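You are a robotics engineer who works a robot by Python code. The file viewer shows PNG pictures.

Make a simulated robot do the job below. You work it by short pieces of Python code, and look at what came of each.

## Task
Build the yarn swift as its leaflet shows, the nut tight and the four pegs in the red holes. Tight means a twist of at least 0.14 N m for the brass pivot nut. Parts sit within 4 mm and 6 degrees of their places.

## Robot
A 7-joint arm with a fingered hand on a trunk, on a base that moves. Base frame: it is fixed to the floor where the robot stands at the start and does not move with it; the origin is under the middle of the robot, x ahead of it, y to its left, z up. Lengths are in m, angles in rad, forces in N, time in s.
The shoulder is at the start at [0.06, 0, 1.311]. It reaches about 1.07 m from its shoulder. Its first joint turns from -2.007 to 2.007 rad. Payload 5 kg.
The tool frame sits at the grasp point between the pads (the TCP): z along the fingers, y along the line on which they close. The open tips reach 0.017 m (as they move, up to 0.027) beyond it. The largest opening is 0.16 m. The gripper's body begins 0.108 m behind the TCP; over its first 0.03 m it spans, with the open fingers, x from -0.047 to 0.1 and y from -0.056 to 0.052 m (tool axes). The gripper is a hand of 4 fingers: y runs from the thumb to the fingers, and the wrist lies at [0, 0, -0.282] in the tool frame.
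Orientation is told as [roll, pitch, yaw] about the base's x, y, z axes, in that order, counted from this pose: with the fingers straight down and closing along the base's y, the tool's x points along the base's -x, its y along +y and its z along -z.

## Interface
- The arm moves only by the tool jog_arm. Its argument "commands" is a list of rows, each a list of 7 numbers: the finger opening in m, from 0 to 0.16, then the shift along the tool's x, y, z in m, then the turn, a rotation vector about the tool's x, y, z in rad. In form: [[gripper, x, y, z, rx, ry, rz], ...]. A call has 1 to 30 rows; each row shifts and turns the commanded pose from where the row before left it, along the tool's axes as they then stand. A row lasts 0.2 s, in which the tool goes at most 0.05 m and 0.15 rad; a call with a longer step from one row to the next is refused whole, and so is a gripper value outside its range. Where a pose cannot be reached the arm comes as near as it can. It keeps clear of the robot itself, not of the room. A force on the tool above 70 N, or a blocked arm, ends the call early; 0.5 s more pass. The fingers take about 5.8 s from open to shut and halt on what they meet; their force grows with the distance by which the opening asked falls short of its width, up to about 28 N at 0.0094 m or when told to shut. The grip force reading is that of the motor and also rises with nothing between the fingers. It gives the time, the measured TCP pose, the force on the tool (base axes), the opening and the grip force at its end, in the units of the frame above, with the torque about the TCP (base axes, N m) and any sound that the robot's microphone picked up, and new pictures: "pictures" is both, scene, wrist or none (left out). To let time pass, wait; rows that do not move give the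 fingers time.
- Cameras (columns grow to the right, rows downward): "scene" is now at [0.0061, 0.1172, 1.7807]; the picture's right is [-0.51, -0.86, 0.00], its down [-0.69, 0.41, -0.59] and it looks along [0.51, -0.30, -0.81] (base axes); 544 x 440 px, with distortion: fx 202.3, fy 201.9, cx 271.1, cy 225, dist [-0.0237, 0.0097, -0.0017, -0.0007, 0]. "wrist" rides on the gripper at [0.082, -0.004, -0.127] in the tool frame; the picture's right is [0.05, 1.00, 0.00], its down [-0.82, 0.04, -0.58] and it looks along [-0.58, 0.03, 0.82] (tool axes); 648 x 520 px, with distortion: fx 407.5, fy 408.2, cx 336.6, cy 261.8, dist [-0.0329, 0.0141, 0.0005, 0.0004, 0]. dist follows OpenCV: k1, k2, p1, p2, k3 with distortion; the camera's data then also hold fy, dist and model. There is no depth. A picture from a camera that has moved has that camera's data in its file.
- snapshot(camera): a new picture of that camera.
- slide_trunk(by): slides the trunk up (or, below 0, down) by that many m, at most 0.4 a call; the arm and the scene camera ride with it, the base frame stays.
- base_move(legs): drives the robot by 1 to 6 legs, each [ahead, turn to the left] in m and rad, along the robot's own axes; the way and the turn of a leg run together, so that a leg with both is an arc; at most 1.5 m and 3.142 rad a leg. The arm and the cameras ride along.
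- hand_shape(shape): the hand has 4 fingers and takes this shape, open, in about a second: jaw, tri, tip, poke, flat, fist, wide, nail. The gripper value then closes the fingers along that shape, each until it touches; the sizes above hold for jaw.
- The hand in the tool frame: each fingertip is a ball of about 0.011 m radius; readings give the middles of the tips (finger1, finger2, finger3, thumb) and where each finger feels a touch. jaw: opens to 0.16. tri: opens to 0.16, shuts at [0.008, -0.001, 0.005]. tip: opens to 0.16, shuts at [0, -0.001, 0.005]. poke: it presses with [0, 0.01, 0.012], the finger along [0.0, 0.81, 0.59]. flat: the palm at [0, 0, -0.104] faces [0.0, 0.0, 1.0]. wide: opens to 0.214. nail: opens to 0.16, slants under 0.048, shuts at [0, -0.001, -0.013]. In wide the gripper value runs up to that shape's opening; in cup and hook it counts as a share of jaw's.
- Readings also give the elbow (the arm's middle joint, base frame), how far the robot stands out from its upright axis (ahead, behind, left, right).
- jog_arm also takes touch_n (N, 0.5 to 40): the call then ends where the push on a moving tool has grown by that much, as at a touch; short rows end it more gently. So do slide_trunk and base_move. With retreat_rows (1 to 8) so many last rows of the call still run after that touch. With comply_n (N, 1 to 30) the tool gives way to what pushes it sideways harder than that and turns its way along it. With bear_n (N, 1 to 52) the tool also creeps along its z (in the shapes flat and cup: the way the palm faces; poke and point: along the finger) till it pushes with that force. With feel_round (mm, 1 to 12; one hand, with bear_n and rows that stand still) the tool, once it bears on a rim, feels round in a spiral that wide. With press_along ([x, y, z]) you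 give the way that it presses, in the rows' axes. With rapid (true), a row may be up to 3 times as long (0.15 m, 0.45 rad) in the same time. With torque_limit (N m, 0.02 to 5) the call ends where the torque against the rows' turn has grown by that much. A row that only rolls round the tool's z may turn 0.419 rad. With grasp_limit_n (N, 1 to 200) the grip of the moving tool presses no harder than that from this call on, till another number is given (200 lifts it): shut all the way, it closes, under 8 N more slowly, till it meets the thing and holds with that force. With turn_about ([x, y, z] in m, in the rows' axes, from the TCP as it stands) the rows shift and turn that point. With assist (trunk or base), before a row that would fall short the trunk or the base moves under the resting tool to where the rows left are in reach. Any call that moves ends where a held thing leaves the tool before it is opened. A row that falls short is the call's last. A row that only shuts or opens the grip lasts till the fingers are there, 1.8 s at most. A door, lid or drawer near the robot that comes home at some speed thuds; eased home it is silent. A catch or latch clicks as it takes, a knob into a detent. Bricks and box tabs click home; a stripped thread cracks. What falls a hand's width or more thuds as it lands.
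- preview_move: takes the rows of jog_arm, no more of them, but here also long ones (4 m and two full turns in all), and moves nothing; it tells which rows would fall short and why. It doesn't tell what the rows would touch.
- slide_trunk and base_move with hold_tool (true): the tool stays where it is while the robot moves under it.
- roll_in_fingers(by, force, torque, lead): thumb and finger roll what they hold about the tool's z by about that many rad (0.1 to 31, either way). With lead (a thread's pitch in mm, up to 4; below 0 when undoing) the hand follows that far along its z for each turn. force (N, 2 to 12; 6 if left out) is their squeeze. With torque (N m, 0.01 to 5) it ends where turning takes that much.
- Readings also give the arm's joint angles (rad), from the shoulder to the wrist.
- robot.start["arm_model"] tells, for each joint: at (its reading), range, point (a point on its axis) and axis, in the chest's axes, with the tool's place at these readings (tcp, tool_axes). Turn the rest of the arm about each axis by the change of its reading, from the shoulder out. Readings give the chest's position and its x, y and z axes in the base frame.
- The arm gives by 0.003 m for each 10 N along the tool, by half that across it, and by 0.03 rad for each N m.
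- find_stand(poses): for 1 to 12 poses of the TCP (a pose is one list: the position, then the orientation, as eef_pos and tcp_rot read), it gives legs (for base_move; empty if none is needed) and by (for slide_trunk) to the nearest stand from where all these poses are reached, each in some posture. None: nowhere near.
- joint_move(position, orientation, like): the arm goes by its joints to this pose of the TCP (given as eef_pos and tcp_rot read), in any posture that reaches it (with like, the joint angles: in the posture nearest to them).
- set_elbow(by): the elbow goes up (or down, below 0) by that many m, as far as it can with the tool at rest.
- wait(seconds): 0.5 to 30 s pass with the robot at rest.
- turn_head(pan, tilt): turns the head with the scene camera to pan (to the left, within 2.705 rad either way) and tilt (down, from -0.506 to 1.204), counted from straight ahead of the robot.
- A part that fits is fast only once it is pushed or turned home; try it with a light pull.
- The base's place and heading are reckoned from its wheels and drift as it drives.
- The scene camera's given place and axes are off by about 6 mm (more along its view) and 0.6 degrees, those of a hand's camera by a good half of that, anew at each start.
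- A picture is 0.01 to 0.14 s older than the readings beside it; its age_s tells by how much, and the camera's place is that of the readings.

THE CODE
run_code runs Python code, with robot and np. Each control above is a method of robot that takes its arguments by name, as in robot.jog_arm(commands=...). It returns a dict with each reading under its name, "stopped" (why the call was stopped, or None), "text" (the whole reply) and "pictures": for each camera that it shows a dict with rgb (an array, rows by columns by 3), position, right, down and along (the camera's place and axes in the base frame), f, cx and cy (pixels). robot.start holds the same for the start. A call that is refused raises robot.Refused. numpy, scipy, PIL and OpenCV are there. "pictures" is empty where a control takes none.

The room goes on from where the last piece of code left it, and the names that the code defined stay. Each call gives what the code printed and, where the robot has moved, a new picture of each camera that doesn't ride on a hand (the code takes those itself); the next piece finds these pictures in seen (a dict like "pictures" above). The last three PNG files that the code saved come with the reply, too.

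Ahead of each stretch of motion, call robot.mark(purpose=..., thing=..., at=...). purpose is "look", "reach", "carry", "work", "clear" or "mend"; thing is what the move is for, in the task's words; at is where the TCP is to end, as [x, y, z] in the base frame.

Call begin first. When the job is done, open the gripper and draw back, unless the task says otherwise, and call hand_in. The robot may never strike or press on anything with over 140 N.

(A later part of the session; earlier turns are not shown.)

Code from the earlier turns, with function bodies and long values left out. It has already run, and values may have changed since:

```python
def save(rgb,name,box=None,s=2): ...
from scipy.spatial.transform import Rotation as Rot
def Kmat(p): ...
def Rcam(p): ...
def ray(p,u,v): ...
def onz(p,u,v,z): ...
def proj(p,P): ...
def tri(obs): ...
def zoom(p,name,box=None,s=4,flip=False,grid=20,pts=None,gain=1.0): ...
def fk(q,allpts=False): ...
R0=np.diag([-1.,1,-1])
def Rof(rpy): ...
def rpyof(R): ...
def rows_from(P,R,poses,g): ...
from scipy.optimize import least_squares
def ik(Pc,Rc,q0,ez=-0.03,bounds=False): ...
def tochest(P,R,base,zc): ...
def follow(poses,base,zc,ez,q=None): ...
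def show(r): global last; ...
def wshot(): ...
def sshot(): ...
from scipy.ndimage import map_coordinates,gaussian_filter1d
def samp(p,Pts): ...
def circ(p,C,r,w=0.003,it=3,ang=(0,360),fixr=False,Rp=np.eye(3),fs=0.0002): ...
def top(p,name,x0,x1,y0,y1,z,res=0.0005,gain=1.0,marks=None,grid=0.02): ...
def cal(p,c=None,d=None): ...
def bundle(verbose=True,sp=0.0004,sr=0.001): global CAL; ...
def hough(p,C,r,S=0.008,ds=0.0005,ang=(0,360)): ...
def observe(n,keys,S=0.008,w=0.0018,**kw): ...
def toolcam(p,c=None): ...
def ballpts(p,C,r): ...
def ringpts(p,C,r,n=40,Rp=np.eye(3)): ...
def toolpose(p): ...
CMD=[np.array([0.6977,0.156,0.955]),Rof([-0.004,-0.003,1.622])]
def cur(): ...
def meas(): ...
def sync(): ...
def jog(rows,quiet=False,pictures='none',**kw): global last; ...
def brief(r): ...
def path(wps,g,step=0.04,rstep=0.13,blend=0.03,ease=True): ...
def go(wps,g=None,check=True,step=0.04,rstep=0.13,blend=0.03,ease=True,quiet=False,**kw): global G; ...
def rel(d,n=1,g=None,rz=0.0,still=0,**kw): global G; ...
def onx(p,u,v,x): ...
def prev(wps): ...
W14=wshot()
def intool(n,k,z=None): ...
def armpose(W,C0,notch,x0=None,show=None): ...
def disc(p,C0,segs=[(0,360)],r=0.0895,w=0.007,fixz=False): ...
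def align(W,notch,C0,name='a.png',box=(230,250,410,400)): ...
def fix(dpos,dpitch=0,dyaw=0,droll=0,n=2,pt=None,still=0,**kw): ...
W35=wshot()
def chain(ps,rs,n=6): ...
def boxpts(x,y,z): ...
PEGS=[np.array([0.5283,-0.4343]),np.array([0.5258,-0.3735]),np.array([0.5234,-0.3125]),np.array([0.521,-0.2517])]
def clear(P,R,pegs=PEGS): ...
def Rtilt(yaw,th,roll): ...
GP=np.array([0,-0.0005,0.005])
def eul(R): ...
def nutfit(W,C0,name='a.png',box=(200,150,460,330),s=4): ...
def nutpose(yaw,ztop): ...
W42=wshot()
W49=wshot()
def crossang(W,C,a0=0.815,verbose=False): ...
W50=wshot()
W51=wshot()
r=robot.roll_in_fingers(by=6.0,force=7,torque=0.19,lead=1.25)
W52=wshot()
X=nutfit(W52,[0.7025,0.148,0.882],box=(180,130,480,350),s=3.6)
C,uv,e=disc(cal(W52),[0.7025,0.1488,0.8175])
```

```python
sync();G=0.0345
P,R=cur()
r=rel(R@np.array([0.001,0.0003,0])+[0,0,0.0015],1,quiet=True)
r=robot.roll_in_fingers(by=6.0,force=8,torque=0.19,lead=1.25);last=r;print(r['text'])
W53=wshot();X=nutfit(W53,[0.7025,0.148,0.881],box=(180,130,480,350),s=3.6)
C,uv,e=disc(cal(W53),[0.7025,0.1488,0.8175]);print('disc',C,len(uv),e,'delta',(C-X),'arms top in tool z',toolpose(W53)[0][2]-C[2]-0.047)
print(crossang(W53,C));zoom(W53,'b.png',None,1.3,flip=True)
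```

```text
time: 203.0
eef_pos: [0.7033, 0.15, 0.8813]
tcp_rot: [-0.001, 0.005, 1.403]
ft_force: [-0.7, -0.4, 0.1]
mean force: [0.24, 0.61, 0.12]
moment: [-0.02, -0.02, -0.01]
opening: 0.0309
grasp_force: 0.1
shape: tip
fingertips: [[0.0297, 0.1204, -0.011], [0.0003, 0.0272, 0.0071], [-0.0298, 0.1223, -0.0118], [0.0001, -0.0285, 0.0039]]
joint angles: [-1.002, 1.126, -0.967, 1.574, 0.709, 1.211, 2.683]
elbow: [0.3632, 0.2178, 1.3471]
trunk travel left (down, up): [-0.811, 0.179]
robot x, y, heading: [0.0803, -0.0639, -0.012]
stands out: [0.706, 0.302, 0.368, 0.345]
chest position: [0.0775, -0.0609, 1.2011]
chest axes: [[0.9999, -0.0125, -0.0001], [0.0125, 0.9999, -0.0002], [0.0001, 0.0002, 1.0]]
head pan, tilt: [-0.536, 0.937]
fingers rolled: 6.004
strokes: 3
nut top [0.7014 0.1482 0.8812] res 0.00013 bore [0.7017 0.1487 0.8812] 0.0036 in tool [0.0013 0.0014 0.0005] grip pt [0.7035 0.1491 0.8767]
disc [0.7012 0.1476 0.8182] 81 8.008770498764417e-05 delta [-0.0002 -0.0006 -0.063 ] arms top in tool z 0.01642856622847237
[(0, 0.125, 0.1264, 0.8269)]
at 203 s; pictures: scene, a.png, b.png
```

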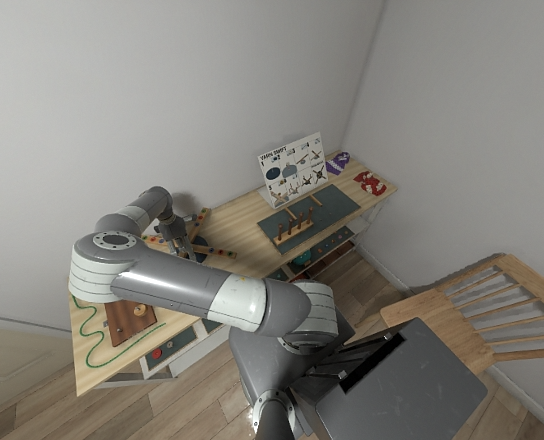

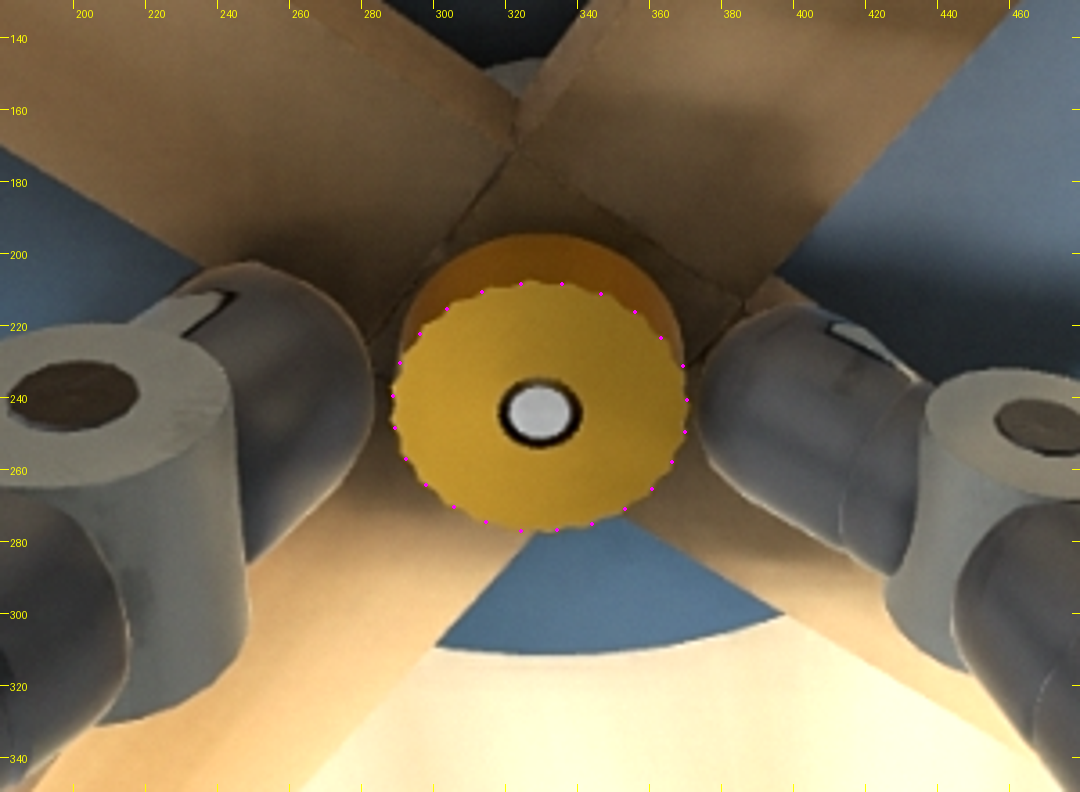

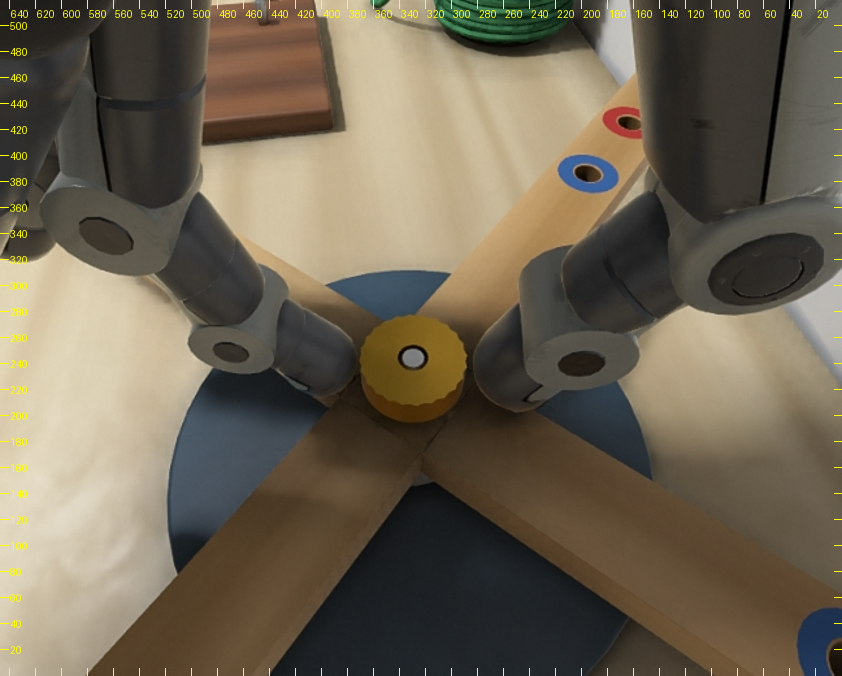

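```python
sync();P,R=cur();y0=rpyof(R)[2];G=0.038
T=np.array([0.7022,0.1487,P[2]+0.0008])
ys=y0+np.cumsum([0.0,0.12,0.3]+[0.4]*8+[0.3,0.12])
poses=[(T,Rof([0,0,y])) for y in ys]
rows=rows_from(P,R,poses,G)
for w_ in rows[1:]: w_[1]=w_[2]=w_[3]=w_[4]=w_[5]=0.0
print(robot.preview_move(commands=rows)['text'].split('\n')[0])
r=jog(rows)
W54=wshot();X=nutfit(W54,[0.7025,0.148,0.881],box=(180,130,480,350),s=3.6)
C,uv,e=disc(cal(W54),[0.7025,0.1488,0.8175]);print('disc',C,len(uv),e,'delta',(C-X),'arms top in tool z',toolpose(W54)[0][2]-C[2]-0.047)
```

```text
every row is in reach
{'stopped': None, 'time': 206.1, 'eef_pos': [0.702, 0.1482, 0.8817], 'tcp_rot': [-0.001, 0.001, -0.831], 'ft_force': [0.4, 0.9, 0.0], 'moment': [0.0, 0.0, -0.03], 'opening': 0.0364, 'grasp_force': 0.1, 'fingertips': [[0.0299, 0.1241, -0.0154], [0.0003, 0.0289, 0.0065], [-0.0303, 0.124, -0.0153], [-0.0002, -0.0317, 0.0039]], 'joint angles': [-0.354, 0.834, 0.021, 1.585, -0.241, 0.843, -0.592], 'elbow': [0.4318, 0.042, 1.4334], "joints allow a turn about the tool's z of": [4.712, -2.793], 'chest position': [0.0773, -0.0608, 1.2011]} meas-cmd [-0.0002 -0.0005 -0.0004]
nut top [0.7012 0.1499 0.8823] res 0.00014 bore [0.7014 0.1493 0.8823] 0.0036 in tool [0.0011 0.002  0.0014] grip pt [0.7001 0.1475 0.8787]
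disc [0.7006 0.1504 0.819 ] 88 7.753944396175078e-05 delta [-0.0006  0.0005 -0.0634] arms top in tool z 0.017767643814528042
at 206 s; pictures: scene, a.png
```

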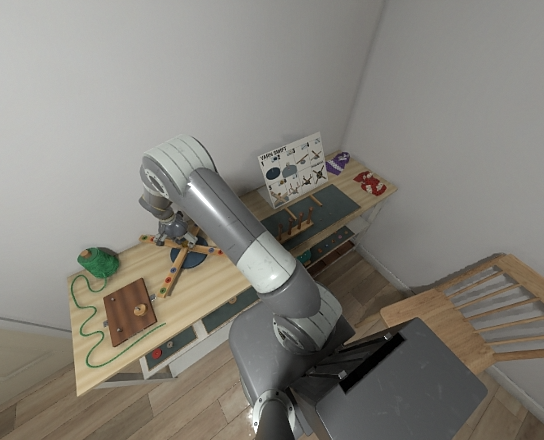

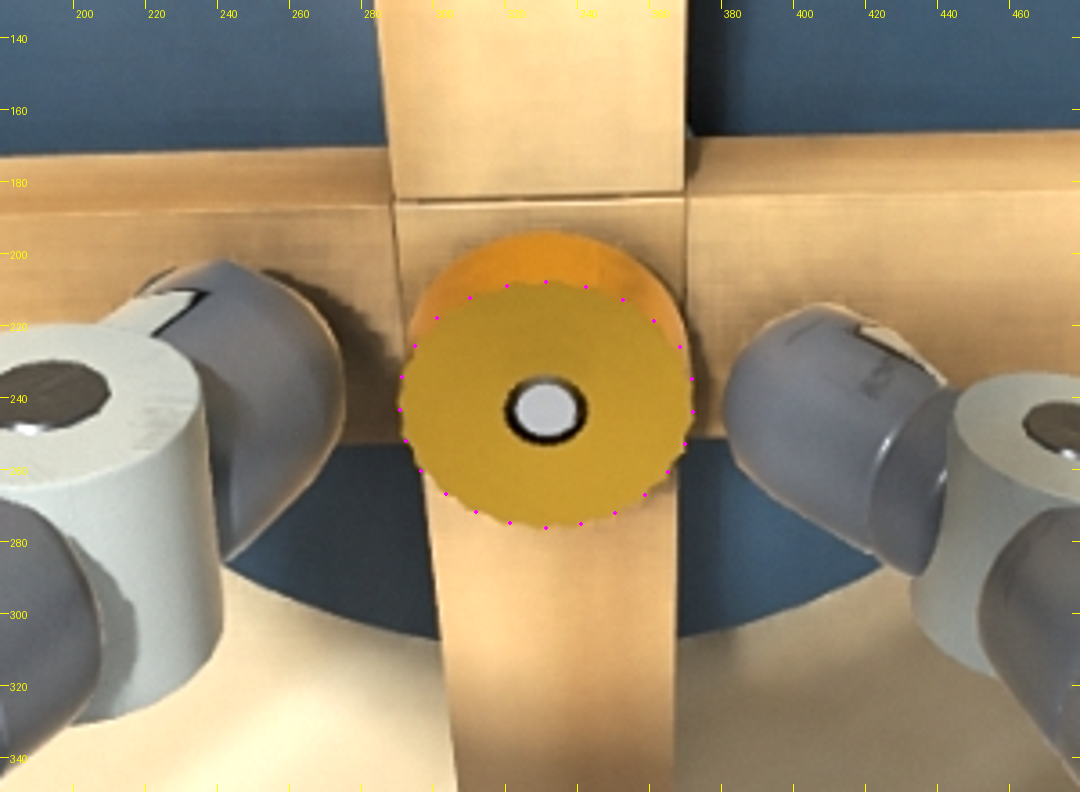

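```python
P,R=cur()
r=rel(R@np.array([0.0005,0.0015,0.0012]),1,quiet=True)
r=rel([0,0,0],1,g=0.0,still=4,grasp_limit_n=14)
W55=wshot();X=nutfit(W55,[0.7025,0.148,0.881],box=(180,130,480,350),s=3.6)
C,uv,e=disc(cal(W55),[0.7025,0.1488,0.8175]);print('arms top in tool z',toolpose(W55)[0][2]-C[2]-0.047)
```

```text
{'stopped': None, 'time': 208.9, 'eef_pos': [0.7024, 0.1484, 0.8814], 'tcp_rot': [0.0, 0.002, -0.835], 'ft_force': [-0.3, -0.1, -0.7], 'mean force': [-0.15, -0.24, 0.44], 'moment': [0.0, -0.02, -0.04], 'opening': 0.0231, 'grasp_force': 13.9, 'fingertips': [[0.0304, 0.0971, 0.0044], [-0.0001, 0.0219, 0.0065], [-0.0298, 0.1013, 0.0011], [0.0004, -0.0242, 0.0033]], 'touch': [None, [-0.0002, 0.0151, 0.0056], None, [-0.001, -0.0154, 0.0055]], 'joint angles': [-0.354, 0.838, 0.019, 1.58, -0.239, 0.843, -0.586], 'elbow': [0.4315, 0.0426, 1.4314], "joints allow a turn about the tool's z of": [4.712, -2.793], 'chest position': [0.0776, -0.061, 1.2011]} meas-cmd [-0.0006 -0.0017  0.0005]
nut top [0.7021 0.1495 0.8801] res 0.00016 bore [0.7027 0.1494 0.8801] 0.0037 in tool [0.0014 0.0015 0.0003] grip pt [0.7016 0.1472 0.8755]
arms top in tool z 0.015999850553075554
at 209 s; pictures: scene, a.png
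```

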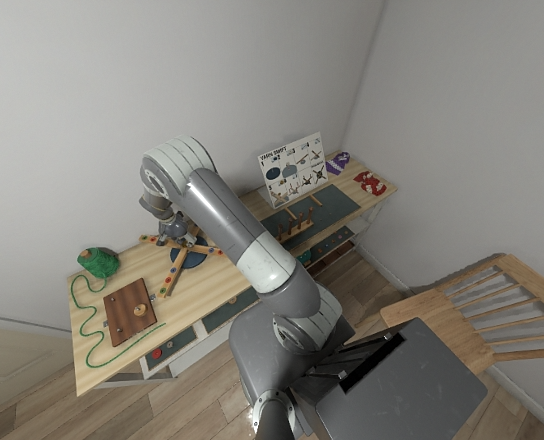

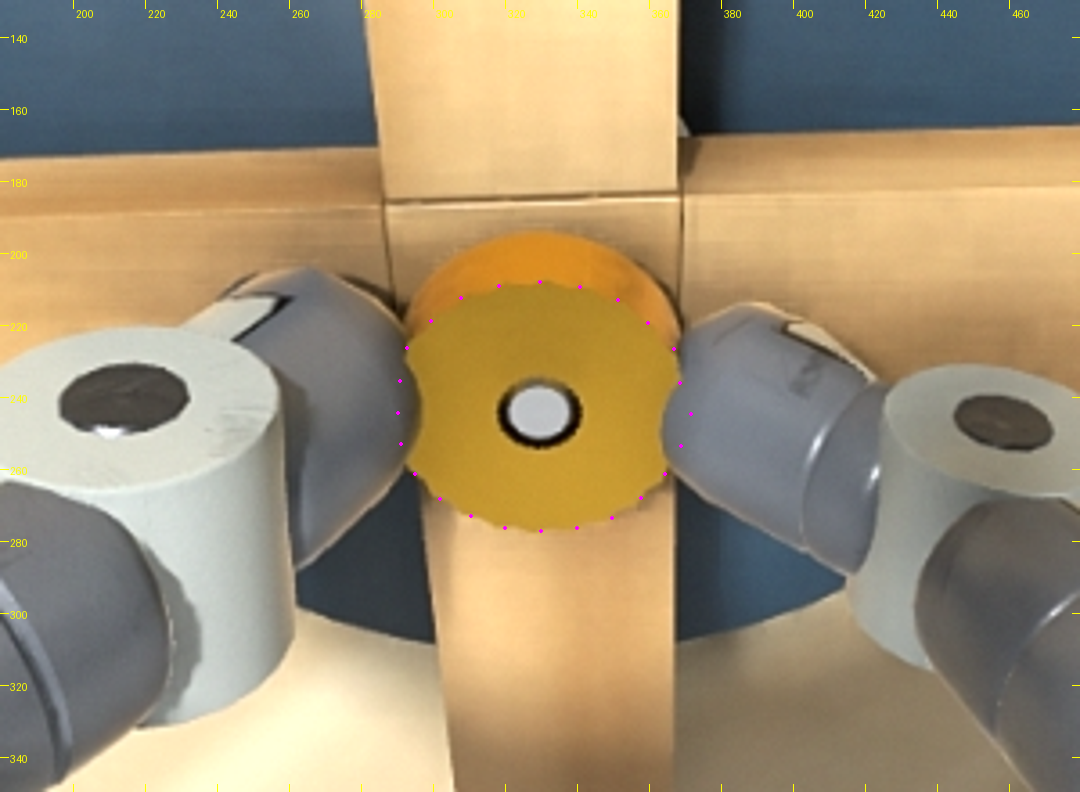

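```python
r=jog([[0.0,0,0,0.00001,0,0,0.07]]*30,torque_limit=0.11)
W56=wshot();X=nutfit(W56,[0.7025,0.148,0.881],box=(180,130,480,350),s=3.6)
C,uv,e=disc(cal(W56),[0.7025,0.1488,0.8175]);print(C,'arms top in tool z',toolpose(W56)[0][2]-C[2]-0.047,crossang(W56,C))
```

```text
{'stopped': 'stopped in row 4: the torque grew by the amount asked; the commanded pose is now the measured one', 'time': 210.1, 'eef_pos': [0.7026, 0.1483, 0.8815], 'tcp_rot': [0.0, 0.004, -0.971], 'ft_force': [-0.3, -1.0, -0.8], 'moment': [0.0, -0.04, 0.08], 'opening': 0.0229, 'grasp_force': 13.9, 'fingertips': [[0.03, 0.094, 0.0048], [-0.0001, 0.0219, 0.0065], [-0.0293, 0.0973, 0.0042], [0.0004, -0.0242, 0.0033]], 'touch': [None, [0.0003, 0.0143, 0.006], None, [0.0016, -0.0134, 0.0037]], 'joint angles': [-0.375, 0.838, -0.01, 1.581, -0.202, 0.841, -0.476], 'elbow': [0.4306, 0.0473, 1.4314], "joints allow a turn about the tool's z of": [4.712, -2.967], 'chest position': [0.0774, -0.061, 1.2011]} meas-cmd [0. 0. 0.]
nut top [0.7024 0.149  0.8809] res 0.00017 bore [0.703  0.1488 0.8809] 0.0037 in tool [0.0015 0.0012 0.0009] grip pt [0.7018 0.1469 0.8768]
[0.7017 0.1501 0.8186] arms top in tool z 0.016147876408887638 [(2, 0.125, 0.1267, 0.8223), (3, 0.125, 0.1267, 0.822), (3, 0.17, 0.1725, 0.8231)]
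at 210 s; pictures: scene, a.png
```

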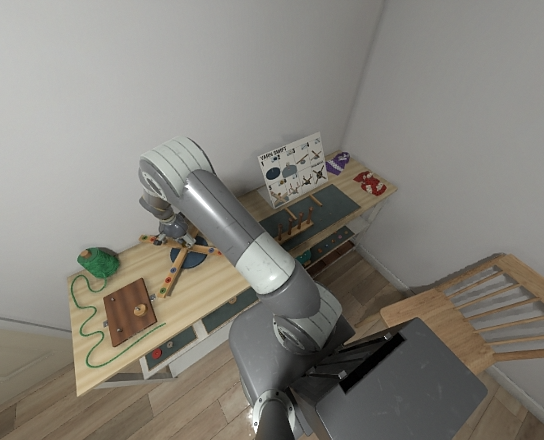

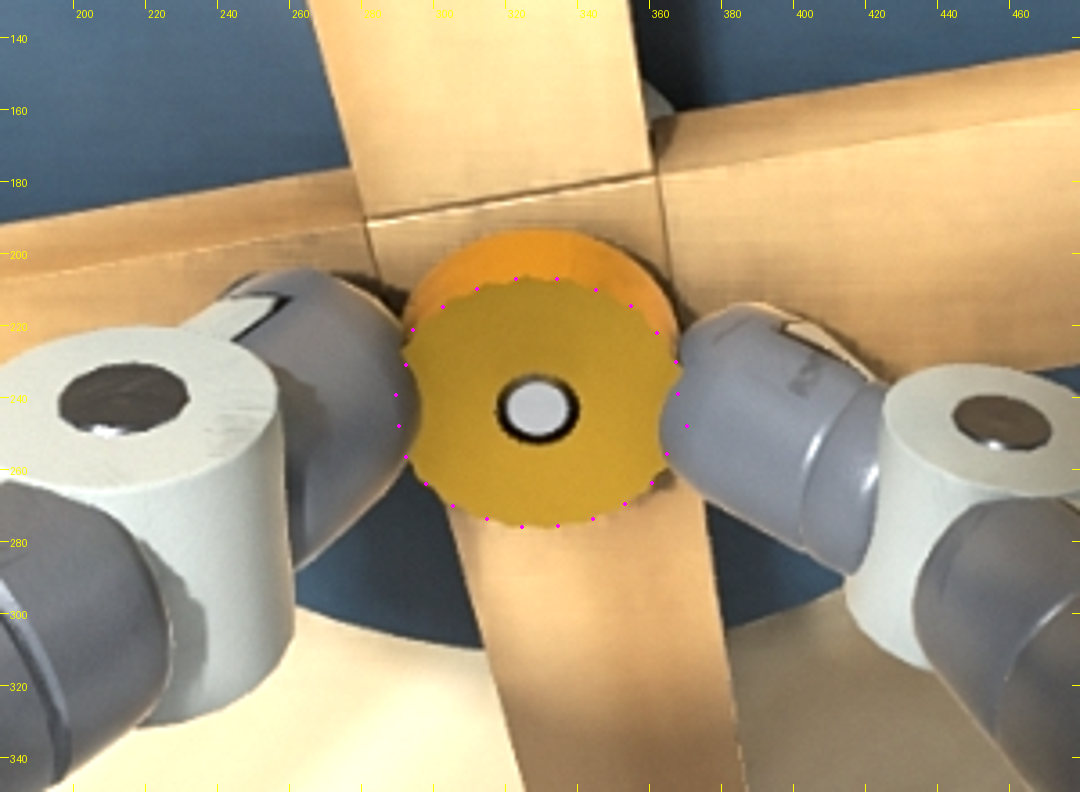

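```python
def teeth(W):
    p=cal(W);c=circ(p,hough(p,np.array([0.7022,0.1487,0.881]),0.0147),0.0147,0.0018);Pt,Rt=toolpose(W)
    th=np.radians(np.arange(0,360,1.));d=np.c_[np.cos(th),np.sin(th),0*th];ok=abs(d@Rt[:,1])<0.85
    v=samp(p,c['C']+d[:,None]*(c['r']+np.linspace(-0.0004,0.0004,5))[None,:,None]).mean(1)
    vi=samp(p,c['C']+d*(c['r']-0.0015));vo=gaussian_filter1d(samp(p,c['C']+d*(c['r']+0.0013)),5,axis=0,mode='wrap')
    s=((v-vo)*(vi-vo)).sum(1)/(np.linalg.norm(vi-vo,axis=1)+5);s=(s-gaussian_filter1d(s,8,mode='wrap'))*ok
    amp={n:(s*np.exp(1j*n*th)).sum() for n in range(18,33)};n=max(amp,key=lambda k:abs(amp[k]))
    return n,round(float(abs(amp[n])),0),round(float(np.angle(amp[24])/24),4),'yaw',round(float(rpyof(Rt)[2]),3)
for W in (W53,W54,W55,W56): print(teeth(W))
r=jog([[0.0,0,0,0,0,0,0.025]]*20,torque_limit=0.12)
W57=wshot();X=nutfit(W57,[0.7025,0.148,0.881],box=(180,130,480,350),s=3.6);print(teeth(W57))
C,uv,e=disc(cal(W57),[0.7025,0.1488,0.8175]);print(C,'arms top in tool z',toolpose(W57)[0][2]-C[2]-0.047,crossang(W57,C))
```

```text
(24, 1097.0, -0.0587, 'yaw', 1.403)
(19, 489.0, -0.0497, 'yaw', -0.831)
(24, 502.0, -0.0553, 'yaw', -0.836)
(24, 925.0, -0.0674, 'yaw', -0.973)
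{'stopped': 'stopped in row 4: the torque grew by the amount asked; the commanded pose is now the measured one', 'time': 211.4, 'eef_pos': [0.7026, 0.1482, 0.8815], 'tcp_rot': [0.003, 0.002, -1.034], 'ft_force': [-0.9, -1.0, -0.6], 'moment': [0.02, 0.0, 0.18], 'opening': 0.0229, 'grasp_force': 13.8, 'fingertips': [[0.03, 0.094, 0.0048], [-0.0001, 0.0219, 0.0065], [-0.0293, 0.0973, 0.0042], [0.0004, -0.0242, 0.0033]], 'touch': [None, [-0.0014, 0.0154, 0.0065], None, [0.0018, -0.0146, 0.0043]], 'joint angles': [-0.386, 0.838, -0.024, 1.583, -0.187, 0.838, -0.424], 'elbow': [0.43, 0.0472, 1.4293], "joints allow a turn about the tool's z of": [4.538, -3.142], 'chest position': [0.0775, -0.0611, 1.2011]} meas-cmd [0. 0. 0.]
nut top [0.7023 0.1491 0.8802] res 0.00016 bore [0.7028 0.1488 0.8802] 0.0037 in tool [0.0014 0.0012 0.001 ] grip pt [0.7015 0.147  0.8762]
(24, 865.0, -0.0878, 'yaw', -1.035)
[0.7014 0.1503 0.8181] arms top in tool z 0.016133238428752514 [(2, 0.125, 0.1268, 0.8207), (3, 0.125, 0.1266, 0.8215), (3, 0.17, 0.1721, 0.8226)]
at 211 s; pictures: scene, a.png
```

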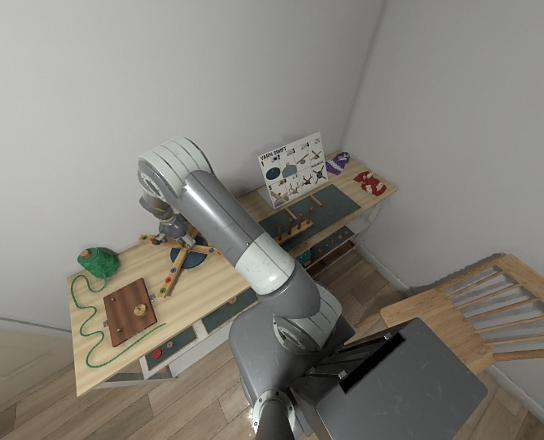

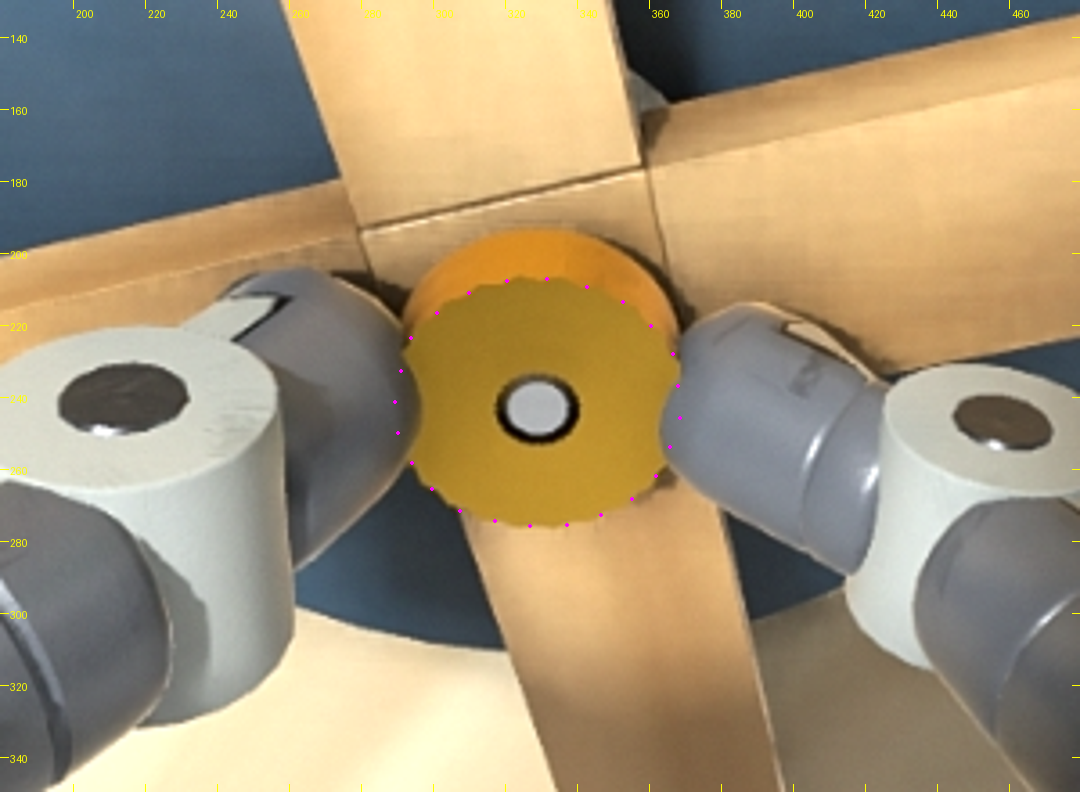

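```python
for i in range(3):
    r=robot.wait(seconds=0.5);last=r;print(r['moment'],r['mean force'],r['grasp_force'],r.get('touch'),r.get('sound'))
print(teeth(wshot()))
```

```text
[-0.01, 0.03, 0.18] [-0.4, -0.6, 0.65] 13.9 [None, [-0.0008, 0.0154, 0.0071], None, [0.0015, -0.0151, 0.0057]] None
[0.05, 0.0, 0.13] [-0.57, -0.62, 0.64] 14.2 [None, [-0.0005, 0.0153, 0.0057], None, [0.0004, -0.0146, 0.0045]] None
[0.02, 0.0, 0.21] [-0.42, -0.58, 0.39] 13.9 [None, [-0.0005, 0.0148, 0.0065], None, [0.001, -0.0149, 0.0047]] None
(24, 805.0, -0.0888, 'yaw', -1.035)
at 213 s; pictures: scene
```

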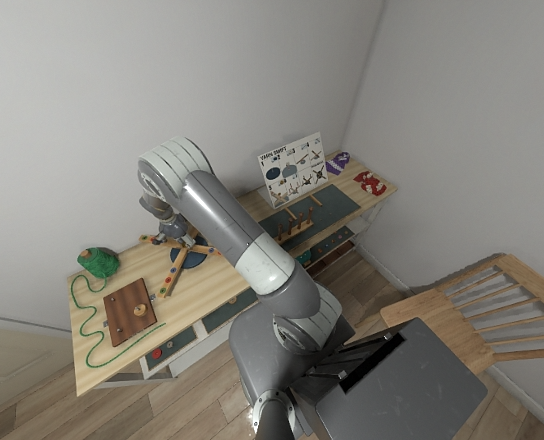

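```python
r=jog([[0.0,0,0,0,0,0,0.012]]*3+[[0.0,0,0,0,0,0,0]]*2,torque_limit=0.09)
for i in range(2):
    r=robot.wait(seconds=0.5);last=r;print(r['moment'],r['mean force'],r['grasp_force'],r.get('sound'))
W58=wshot();print(teeth(W58))
```

```text
{'stopped': None, 'time': 214.0, 'eef_pos': [0.7019, 0.1483, 0.8816], 'tcp_rot': [0.005, 0.002, -1.066], 'ft_force': [1.0, 2.3, -0.3], 'mean force': [1.81, 1.26, 0.26], 'moment': [0.02, -0.04, 0.22], 'opening': 0.0227, 'grasp_force': 13.9, 'fingertips': [[0.03, 0.094, 0.0048], [-0.0009, 0.0236, 0.0075], [-0.0293, 0.0973, 0.0042], [0.0004, -0.0242, 0.0033]], 'touch': [None, [-0.0006, 0.0155, 0.0077], None, [0.0014, -0.0143, 0.0037]], 'joint angles': [-0.389, 0.834, -0.031, 1.59, -0.176, 0.831, -0.396], 'elbow': [0.4251, 0.053, 1.4328], "joints allow a turn about the tool's z of": [4.538, -3.142], 'chest position': [0.0777, -0.0609, 1.2011]} meas-cmd [-0.0007  0.0001  0.0001]
[0.03, -0.03, 0.21] [1.95, 1.71, 0.62] 14.2 None
[0.04, -0.05, 0.19] [2.22, 1.45, 0.05] 13.7 None
(24, 893.0, -0.0915, 'yaw', -1.067)
at 215 s; pictures: scene
```

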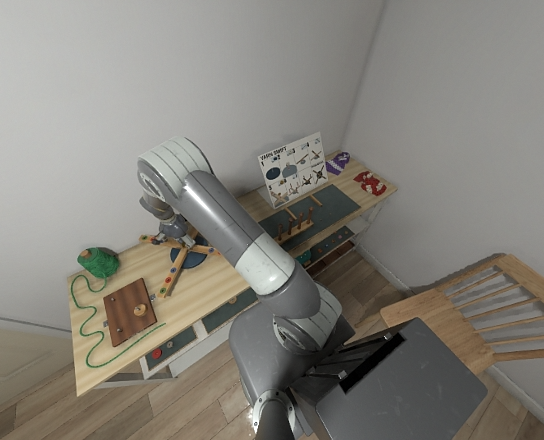

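```python
for W,uvs in ((W35,[(340,468),(250,403),(165,340),(60,255)]),(W42,[(627,10),(628,140)]),(W14,[(88,278),(5,80)])):
    for uv in uvs: print(onz(cal(W),*uv,0.8105))
A0=0.819;CTR=np.array([0.7022,0.1487])
HOLE={n:CTR+0.17*np.array([np.cos(A0+k*np.pi/2),np.sin(A0+k*np.pi/2)]) for k,n in enumerate(['farL','nearL','nearR','farR'])};print(HOLE)
LEAN=-0.26
def path2(wps,g,step=0.04,rstep=0.13,blend=0.03,ease=True):
    """wps: (grip point, (yaw,lean,roll)) with unwrapped yaw"""
    P0,Ra=cur();a=Rot.from_matrix(Ra@R0.T).as_euler('ZXY');e0=np.array([a[0],a[2],a[1]])
    e0[0]+=2*np.pi*np.round((wps[0][1][0]-e0[0])/(2*np.pi))
    X=np.array([np.r_[np.array(p)/step,np.array(e)/rstep] for p,e in [(P0+Ra@GP,e0)]+list(wps)])
    pts=[X[0]]
    for i in range(1,len(X)-1):
        a=X[i]-X[i-1];b=X[i+1]-X[i];la,lb=np.linalg.norm(a),np.linalg.norm(b);d=min(blend/step,la*.5,lb*.5)
        A=X[i]-a/la*d;B=X[i]+b/lb*d
        for t in np.linspace(0,1,9): pts.append((1-t)**2*A+2*t*(1-t)*X[i]+t*t*B)
    pts.append(X[-1]);pts=np.array(pts);D=np.diff(pts,axis=0)
    s=np.r_[0,np.cumsum(np.maximum(np.linalg.norm(D[:,:3],axis=1),np.linalg.norm(D[:,3:],axis=1))+1e-9)]
    L=s[-1];n=max(1,int(np.ceil(L)))
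    if ease and L>2: n+=2;wv=np.ones(n);wv[[0,-1]]=0.35;wv[[1,-2]]=0.7
    else: wv=np.ones(n)
    Y=np.array([np.interp(np.cumsum(wv)/wv.sum()*L,s,pts[:,k]) for k in range(6)]).T
    poses=[]
    for y in Y: R=Rtilt(*(y[3:]*rstep));poses.append((y[:3]*step-R@GP,R))
    return rows_from(P0,Ra,poses,g)
def prev2(wps):
    rows=path2(wps,G)
    if len(rows)>30: f=len(rows)/26;rows=path2(wps,G,0.04*f,0.13*f)
    return robot.preview_move(commands=rows)['text'].split('\n')[0]
def go2(wps,g=None,quiet=False,step=0.04,rstep=0.13,blend=0.03,**kw):
    global G
    t=prev2(wps)
    if not t.startswith('every row'): raise RuntimeError('PREVIEW '+t)
    if g is not None: G=g
    rows=path2(wps,G,step,rstep,blend)
    for i in range(0,len(rows),30):
        r=jog(rows[i:i+30],quiet=True,**kw)
        if r['stopped']: break
    if not quiet or r['stopped']: brief(r)
    return r
YR=4.75
base_w=[([0.702,0.148,0.93],(5.2,0,0)),([0.522,-0.25,1.0],(YR,LEAN,0)),([0.522,-0.25,0.882],(YR,LEAN,0)),([0.522,-0.25,1.0],(YR,LEAN,0))]
for n,y in (('farL',6.3),('farR',6.3),('nearL',5.2),('nearR',4.75)):
    print(n,prev2(base_w+[(np.r_[HOLE[n],0.96],(y,LEAN,0)),(np.r_[HOLE[n],0.915],(y,LEAN,0))]))
print(prev2(base_w[:2]+[([0.528,-0.434,1.0],(YR,LEAN,0)),([0.528,-0.434,0.882],(YR,LEAN,0))]))
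```

```text
[0.8647 0.4535 0.8105]
[0.8797 0.2898 0.8105]
[0.8894 0.1737 0.8105]
[0.8932 0.0599 0.8105]
[0.8868 0.2605 0.8105]
[0.8905 0.186  0.8105]
[0.8803 0.2547 0.8105]
[0.8931 0.107  0.8105]
{'farL': array([0.8183, 0.2729]), 'nearL': array([0.578 , 0.2648]), 'nearR': array([0.5861, 0.0245]), 'farR': array([0.8264, 0.0326])}
farL every row is in reach
farR every row is in reach
nearL every row is in reach
nearR every row is in reach
every row is in reach
at 215 s; pictures: scene
```

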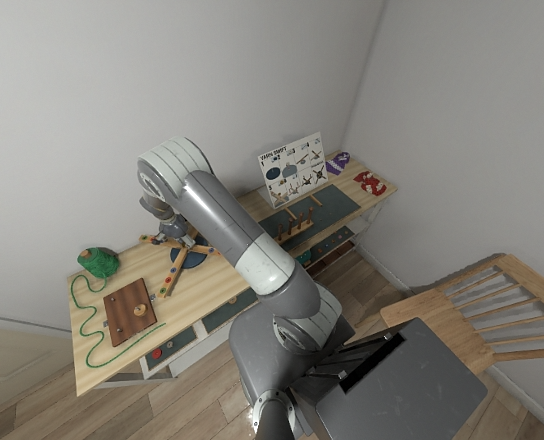

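```python
robot.mark(purpose='clear',thing='brass pivot nut',at=[0.695,0.13,0.95])
sync()
r=rel([0,0,0],1,g=0.042,quiet=True)
P,R=cur();g0=P+R@GP
r=go2([([g0[0],g0[1],0.91],(5.215,0,0)),([0.695,0.13,0.95],(5.15,-0.04,0))],step=0.03)
W59=wshot();print(teeth(W59))
C,uv,e=disc(cal(W59),[0.7025,0.1488,0.8175]);print(C,crossang(W59,C));zoom(W59,'a.png',None,1.5,flip=True)
PG=[PEGS[3],PEGS[2],PEGS[1],PEGS[0]]
robot.mark(purpose='reach',thing='first peg',at=[float(PG[0][0]),float(PG[0][1]),0.887])
r=go2([([0.62,-0.03,0.96],(4.95,-0.15,0)),([PG[0][0],PG[0][1]+0.085,0.915],(YR,LEAN,0)),([PG[0][0]-0.001,PG[0][1]+0.04,0.895],(YR,LEAN,0))],g=0.036) if False else None
for dy,z in ((0.12,0.93),(0.085,0.915),(0.04,0.895),(0,0.882)): 
    R=Rtilt(YR,LEAN,0);print(dy,clear(np.r_[PG[0]+[0,dy],z]-R@GP,R))
```

```text
{'stopped': None, 'time': 218.0, 'eef_pos': [0.6988, 0.1295, 0.9561], 'tcp_rot': [-0.007, -0.035, -1.14], 'ft_force': [-0.2, -0.1, 0.6], 'moment': [0.02, 0.0, -0.02], 'opening': 0.0431, 'grasp_force': 0.1, 'fingertips': [[0.0301, 0.1247, -0.0154], [0.0005, 0.0319, 0.0058], [-0.0291, 0.1254, -0.0155], [0.0001, -0.0346, 0.0042]], 'joint angles': [-0.421, 0.696, -0.084, 1.62, -0.234, 0.97, -0.358], 'elbow': [0.3928, 0.0433, 1.4742], "joints allow a turn about the tool's z of": [4.712, -3.142], 'chest position': [0.0776, -0.0612, 1.2011]} meas-cmd [ 0.0034 -0.0009  0.0011]
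(24, 1122.0, -0.0875, 'yaw', -1.143)
[0.7012 0.1501 0.8179] [(2, 0.125, 0.1266, 0.8231), (2, 0.17, 0.172, 0.8228), (3, 0.125, 0.1262, 0.8218), (3, 0.17, 0.1714, 0.8234)]
0.12 {'thumb': (100, 125, 107), 'mid': (103, 127, 107), 'palm': (138, 233, 216), 'cam': (200, 258, 202), 'spare-1': (111, 139, 115), 'spare1': (156, 164, 100)}
0.085 {'thumb': (70, 92, 92), 'mid': (73, 93, 92), 'palm': (104, 209, 201), 'cam': (162, 225, 187), 'spare-1': (85, 114, 100), 'spare1': (126, 132, 85)}
0.04 {'thumb': (31, 55, 72), 'mid': (33, 55, 72), 'palm': (65, 178, 181), 'cam': (113, 184, 167), 'spare-1': (56, 94, 80), 'spare1': (87, 95, 65)}
0 {'thumb': (14, 42, 59), 'mid': (13, 40, 59), 'palm': (42, 156, 168), 'cam': (71, 156, 154), 'spare-1': (42, 84, 67), 'spare1': (54, 76, 52)}
at 218 s; pictures: scene, a.png
```

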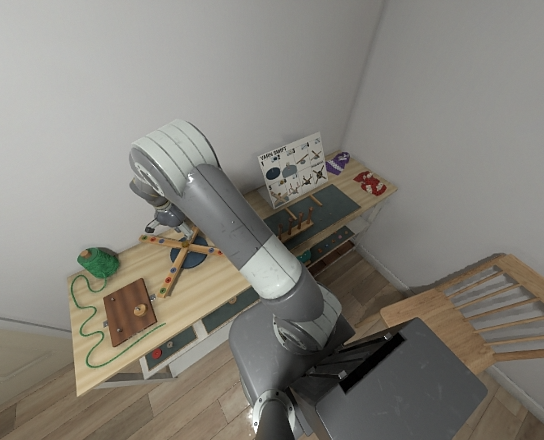

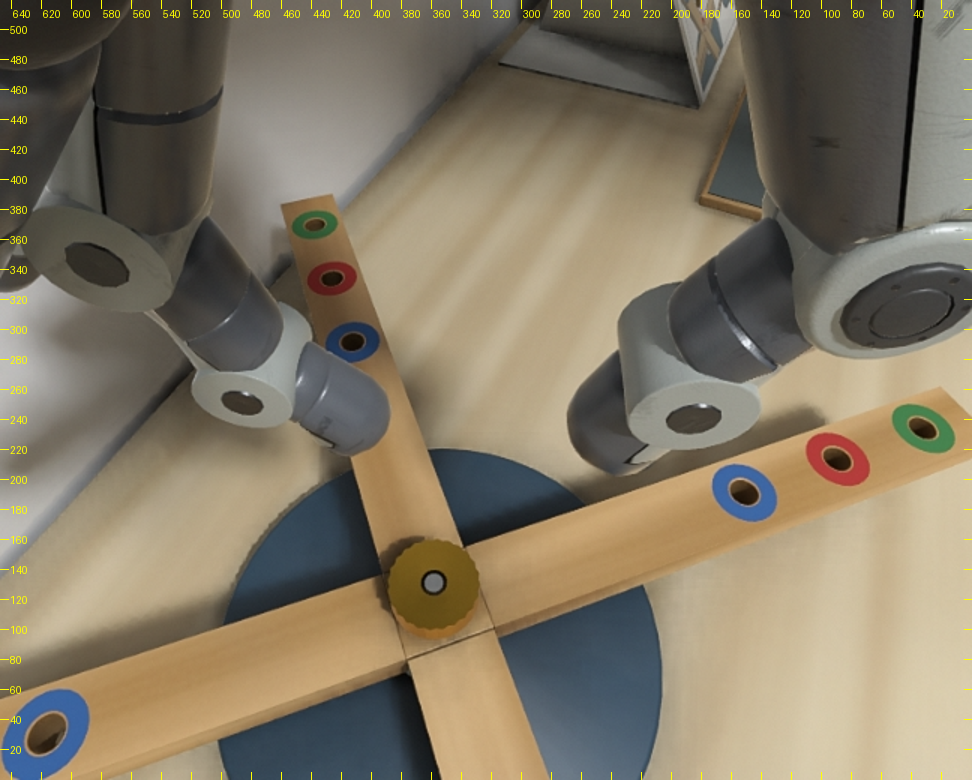

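```python
ZG=0.882
r=go2([([0.60,-0.04,0.95],(4.9,-0.18,0)),([PG[0][0],PG[0][1]+0.11,0.905],(YR,LEAN,0)),([PG[0][0]-0.0015,PG[0][1]+0.04,ZG],(YR,LEAN,0))],g=0.034)
W60=wshot();zoom(W60,'a.png',None,1.8,flip=True,gain=1.3)
```

```text
{'stopped': None, 'time': 220.9, 'eef_pos': [0.5184, -0.2074, 0.8868], 'tcp_rot': [-0.002, -0.261, -1.538], 'ft_force': [0.3, 0.1, 0.3], 'moment': [-0.03, 0.01, -0.03], 'opening': 0.0331, 'grasp_force': 0.0, 'fingertips': [[0.0306, 0.1235, -0.0143], [0.0003, 0.0281, 0.0063], [-0.0291, 0.1254, -0.0155], [0.0001, -0.0294, 0.003]], 'joint angles': [-0.183, 0.546, -0.389, 2.307, -0.286, 0.321, -0.079], 'elbow': [0.3691, -0.0367, 1.5133], "joints allow a turn about the tool's z of": [4.712, -3.665], 'chest position': [0.0775, -0.0613, 1.2011]} meas-cmd [-0.0016  0.003  -0.    ]
at 221 s; pictures: scene, a.png
```

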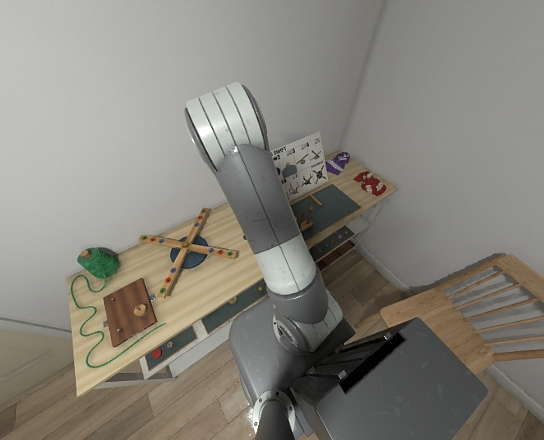

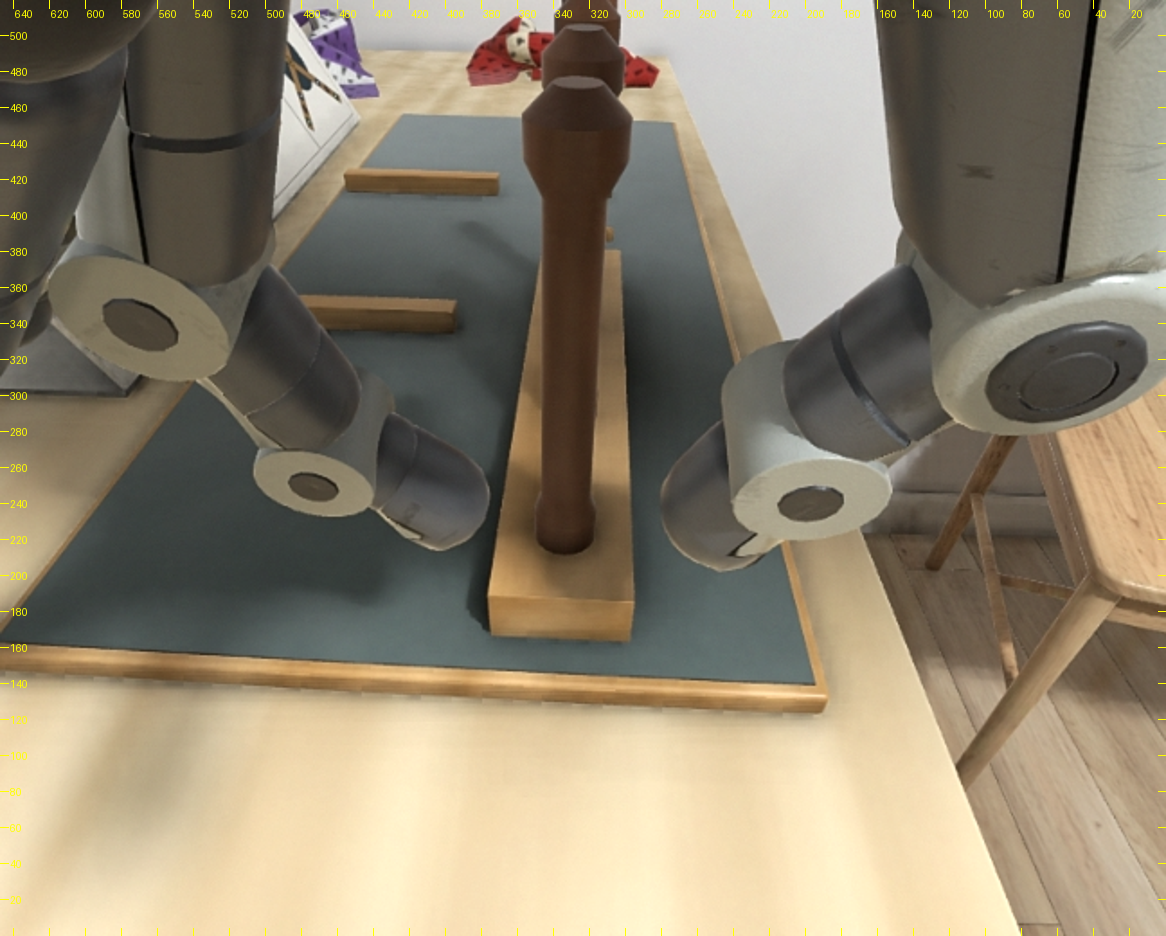

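```python
p=cal(W60);ZR=0.8315
a=onz(p,375.5,189,ZR);b=onz(p,295.5,185.5,ZR);print('rack end',a,b,np.linalg.norm(a-b))
f=onz(p,333.5,212,ZR);print('foot near edge',f)
F=f+[0,-0.009,0]
def ony(p,u,v,y):
    o,d=ray(p,u,v);return o+d*(y-o[1])/d[1]
for nm,uv in (('top',(326,474)),('knob L hi',(357.5,452)),('knob R hi',(296,450)),('knob L lo',(356,433)),('knob R lo',(297.5,431)),('neck L',(346.5,411)),('neck R',(310.5,410)),('shaft L',(346.5,245)),('shaft R',(319.5,244)),('col L',(349.5,232)),('col R',(317,231))): print(nm,ony(p,*uv,F[1])-F)
zoom(W60,'a.png',(285,395,370,490),9,flip=True,gain=2.2,grid=10);zoom(W60,'b.png',(300,200,370,270),10,flip=True,gain=2.2,grid=10)
```

```text
rack end [ 0.5406 -0.2256  0.8315] [ 0.5014 -0.2272  0.8315] 0.03929243844352249
foot near edge [ 0.5213 -0.243   0.8315]
top [0.0007 0.     0.1223]
knob L hi [0.0118 0.     0.1147]
knob R hi [-0.0104  0.      0.1149]
knob L lo [0.0114 0.     0.108 ]
knob R lo [-0.0103  0.      0.1082]
neck L [0.0078 0.     0.1   ]
neck R [-0.006   0.      0.1002]
shaft L [0.0077 0.     0.0143]
shaft R [-0.0062  0.      0.0149]
col L [0.0093 0.     0.0049]
col R [-0.0079  0.      0.0058]
at 221 s; pictures: a.png, b.png
```

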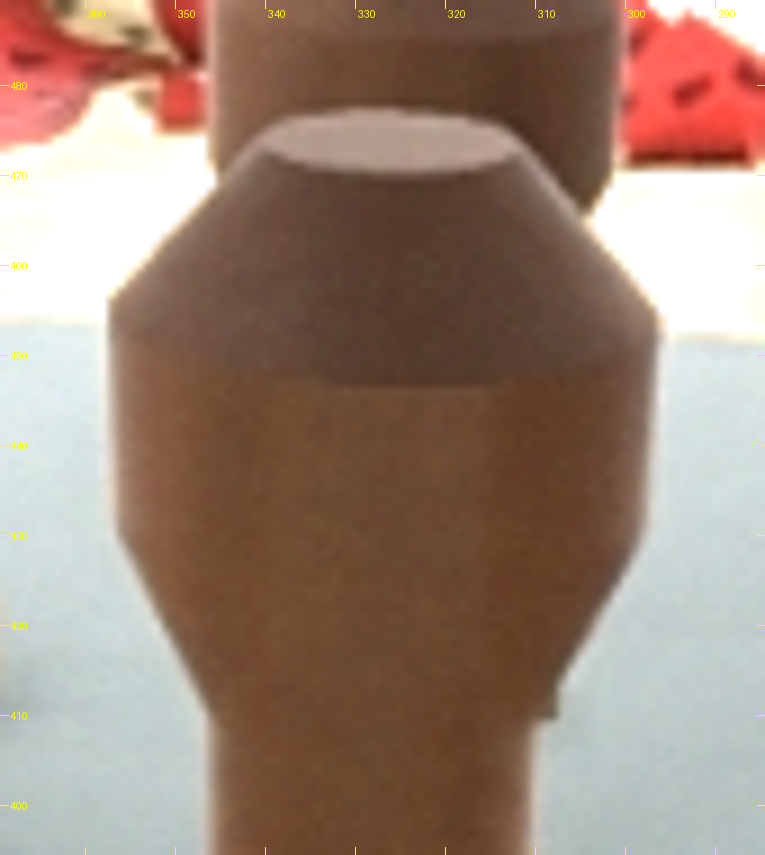

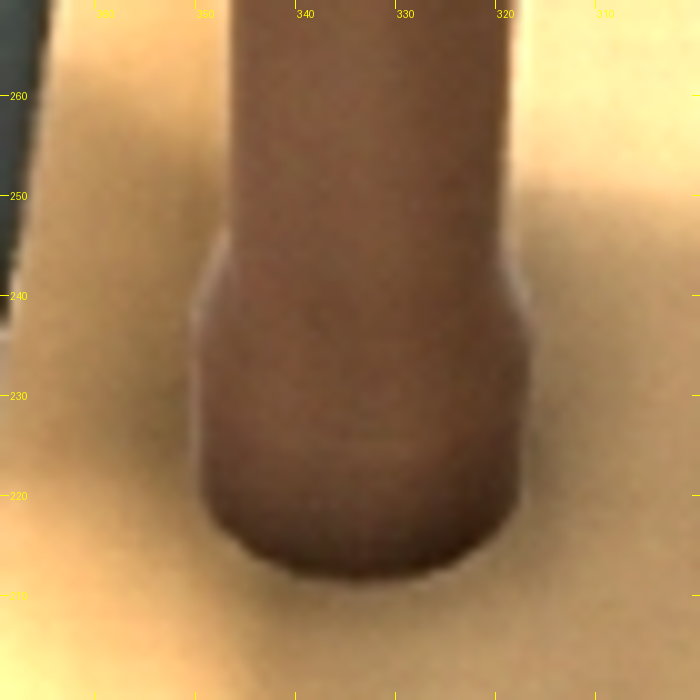

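```python
PH=np.array([0,0.008,0.014,0.100,0.107,0.115,0.122]);PR=np.array([0.0088,0.0088,0.007,0.007,0.011,0.011,0.005])
def pegsil(p,x,skip):
    """silhouette points (3d) and outward directions; x = foot xyz, tilt xy (base axes)"""
    ax=np.array([x[3],x[4],1.]);ax/=np.linalg.norm(ax);o=p['position']-x[:3];oh=o@ax;e1=o-oh*ax;D=np.linalg.norm(e1);e1/=D;e2=np.cross(ax,e1)
    pts=[];nr=[]
    hs=np.r_[0.001,0.003,0.005,0.007,np.arange(0.017,0.099,0.003),0.102,0.1035,0.105,0.1085,0.110,0.1115,0.113,0.117,0.1185,0.120]
    for h in hs:
        if skip and skip[0]<h<skip[1]: continue
        r=np.interp(h,PH,PR);s=(np.interp(h+1e-4,PH,PR)-r)/1e-4;c=np.clip((r+s*(oh-h))/D,-0.95,0.95)
        for sg in (1,-1):
            d=c*e1+sg*np.sqrt(1-c*c)*e2;pts.append(x[:3]+ax*h+r*d);n=d-s*ax;nr.append(n/np.linalg.norm(n))
    for a in np.radians(np.arange(-60,61,12)):
        d=np.cos(a)*e1+np.sin(a)*e2;pts.append(x[:3]+PR[0]*d);v=p['position']-pts[-1];n=np.cross(np.cross(ax,d),v);n*=np.sign(n@d);nr.append(n/np.linalg.norm(n))
    for a in np.radians(np.arange(-50,51,12.5)):
        d=np.cos(a)*e1+np.sin(a)*e2;pts.append(x[:3]+PH[5]*ax+PR[5]*d);nr.append(ax)
    return np.array(pts),np.array(nr)
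def pegfit(W,x0,skip=None,name='a.png',vertical=False,ws=(0.004,0.0025,0.0012,0.0008),box=(240,60,420,520),s=2.2):
    p=cal(W);x=np.array(x0,float)
    for w_ in ws:
        P_,N_=pegsil(p,x,skip);t=np.linspace(-w_,w_,41);v=np.log(samp(p,P_[:,None]+N_[:,None]*t[None,:,None])+25)
        g=np.linalg.norm(gaussian_filter1d(v,max(0.0003/(t[1]-t[0]),1),axis=1,order=1,mode='nearest'),axis=2);e=t[g.argmax(1)]
        uv=proj(p,P_+N_*e[:,None]);u0=proj(p,P_);n2=proj(p,P_+N_*0.001)-u0;n2/=np.linalg.norm(n2,axis=1)[:,None]
        ok=(u0[:,1]<508)&(u0[:,1]>5)&(g.max(1)/(t[1]-t[0])>60)
        def f(y): return np.r_[((proj(p,pegsil(p,y,skip)[0])-uv)*n2).sum(1)[ok],np.repeat(y[3:],12)*(60 if vertical else 0.5)]
        so=least_squares(f,x,loss='cauchy',f_scale=max(w_*500,0.4),x_scale=[.001]*3+[.01]*2);x=so.x
    if name: zoom(W,name,box,s,flip=True,gain=1.6,pts=proj(p,pegsil(p,x,skip)[0]))
    Pt,Rt=toolpose(W);ax=np.array([x[3],x[4],1.]);g=Pt+Rt@GP;onax=x[:3]+ax*(g[2]-x[2])
    print('peg foot',x[:3],'tilt',x[3:],'n',ok.sum(),'res',round(np.median(abs(so.fun[:ok.sum()])),2),'axis-grip',(onax-g)[:2],'foot in tool',Rt.T@(x[:3]-Pt))
    return x,onax-g
x,d=pegfit(W60,[0.522,-0.2517,ZR,0,0]);x,d=pegfit(W60,[0.522,-0.2517,ZR,0,0],vertical=True)
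P,R=cur()
r=jog(rows_from(P,R,[(P+d*t,R) for t in (0.15,0.45,0.75,0.93,1)],0.028));G=0.028
W61=wshot();x,d=pegfit(W61,x,name='b.png');x,d=pegfit(W61,x,vertical=True,name=None)
```

```text
peg foot [ 0.522  -0.2512  0.8312] tilt [ 0.0021 -0.0453] n 103 res 0.29 axis-grip [ 0.0057 -0.0442] foot in tool [-0.0274  0.004   0.066 ]
peg foot [ 0.522  -0.251   0.8315] tilt [ 0.0016 -0.0374] n 104 res 0.32 axis-grip [ 0.0057 -0.0436] foot in tool [-0.0273  0.004   0.0656]
{'stopped': None, 'time': 222.4, 'eef_pos': [0.522, -0.2543, 0.8863], 'tcp_rot': [-0.002, -0.262, -1.538], 'ft_force': [0.1, -0.7, 0.1], 'moment': [0.03, -0.01, 0.01], 'opening': 0.0289, 'grasp_force': 0.0, 'fingertips': [[0.0307, 0.1188, -0.01], [-0.0001, 0.0233, 0.0059], [-0.0294, 0.1229, -0.0127], [-0.0001, -0.0259, 0.004]], 'joint angles': [-0.044, 0.565, -0.363, 2.262, -0.298, 0.314, -0.175], 'elbow': [0.3772, -0.0699, 1.51], "joints allow a turn about the tool's z of": [4.712, -3.491], 'chest position': [0.0775, -0.0611, 1.2011]} meas-cmd [-0.0037 -0.0003 -0.0005]
peg foot [ 0.5221 -0.2524  0.8307] tilt [ 0.0014 -0.034 ] n 104 res 0.34 axis-grip [0.0017 0.0024] foot in tool [0.017  0.0013 0.0531]
peg foot [ 0.5222 -0.2523  0.831 ] tilt [ 0.0008 -0.0286] n 104 res 0.34 axis-grip [0.0017 0.0028] foot in tool [0.0171 0.0013 0.0528]
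at 222 s; pictures: scene, a.png, b.png
```

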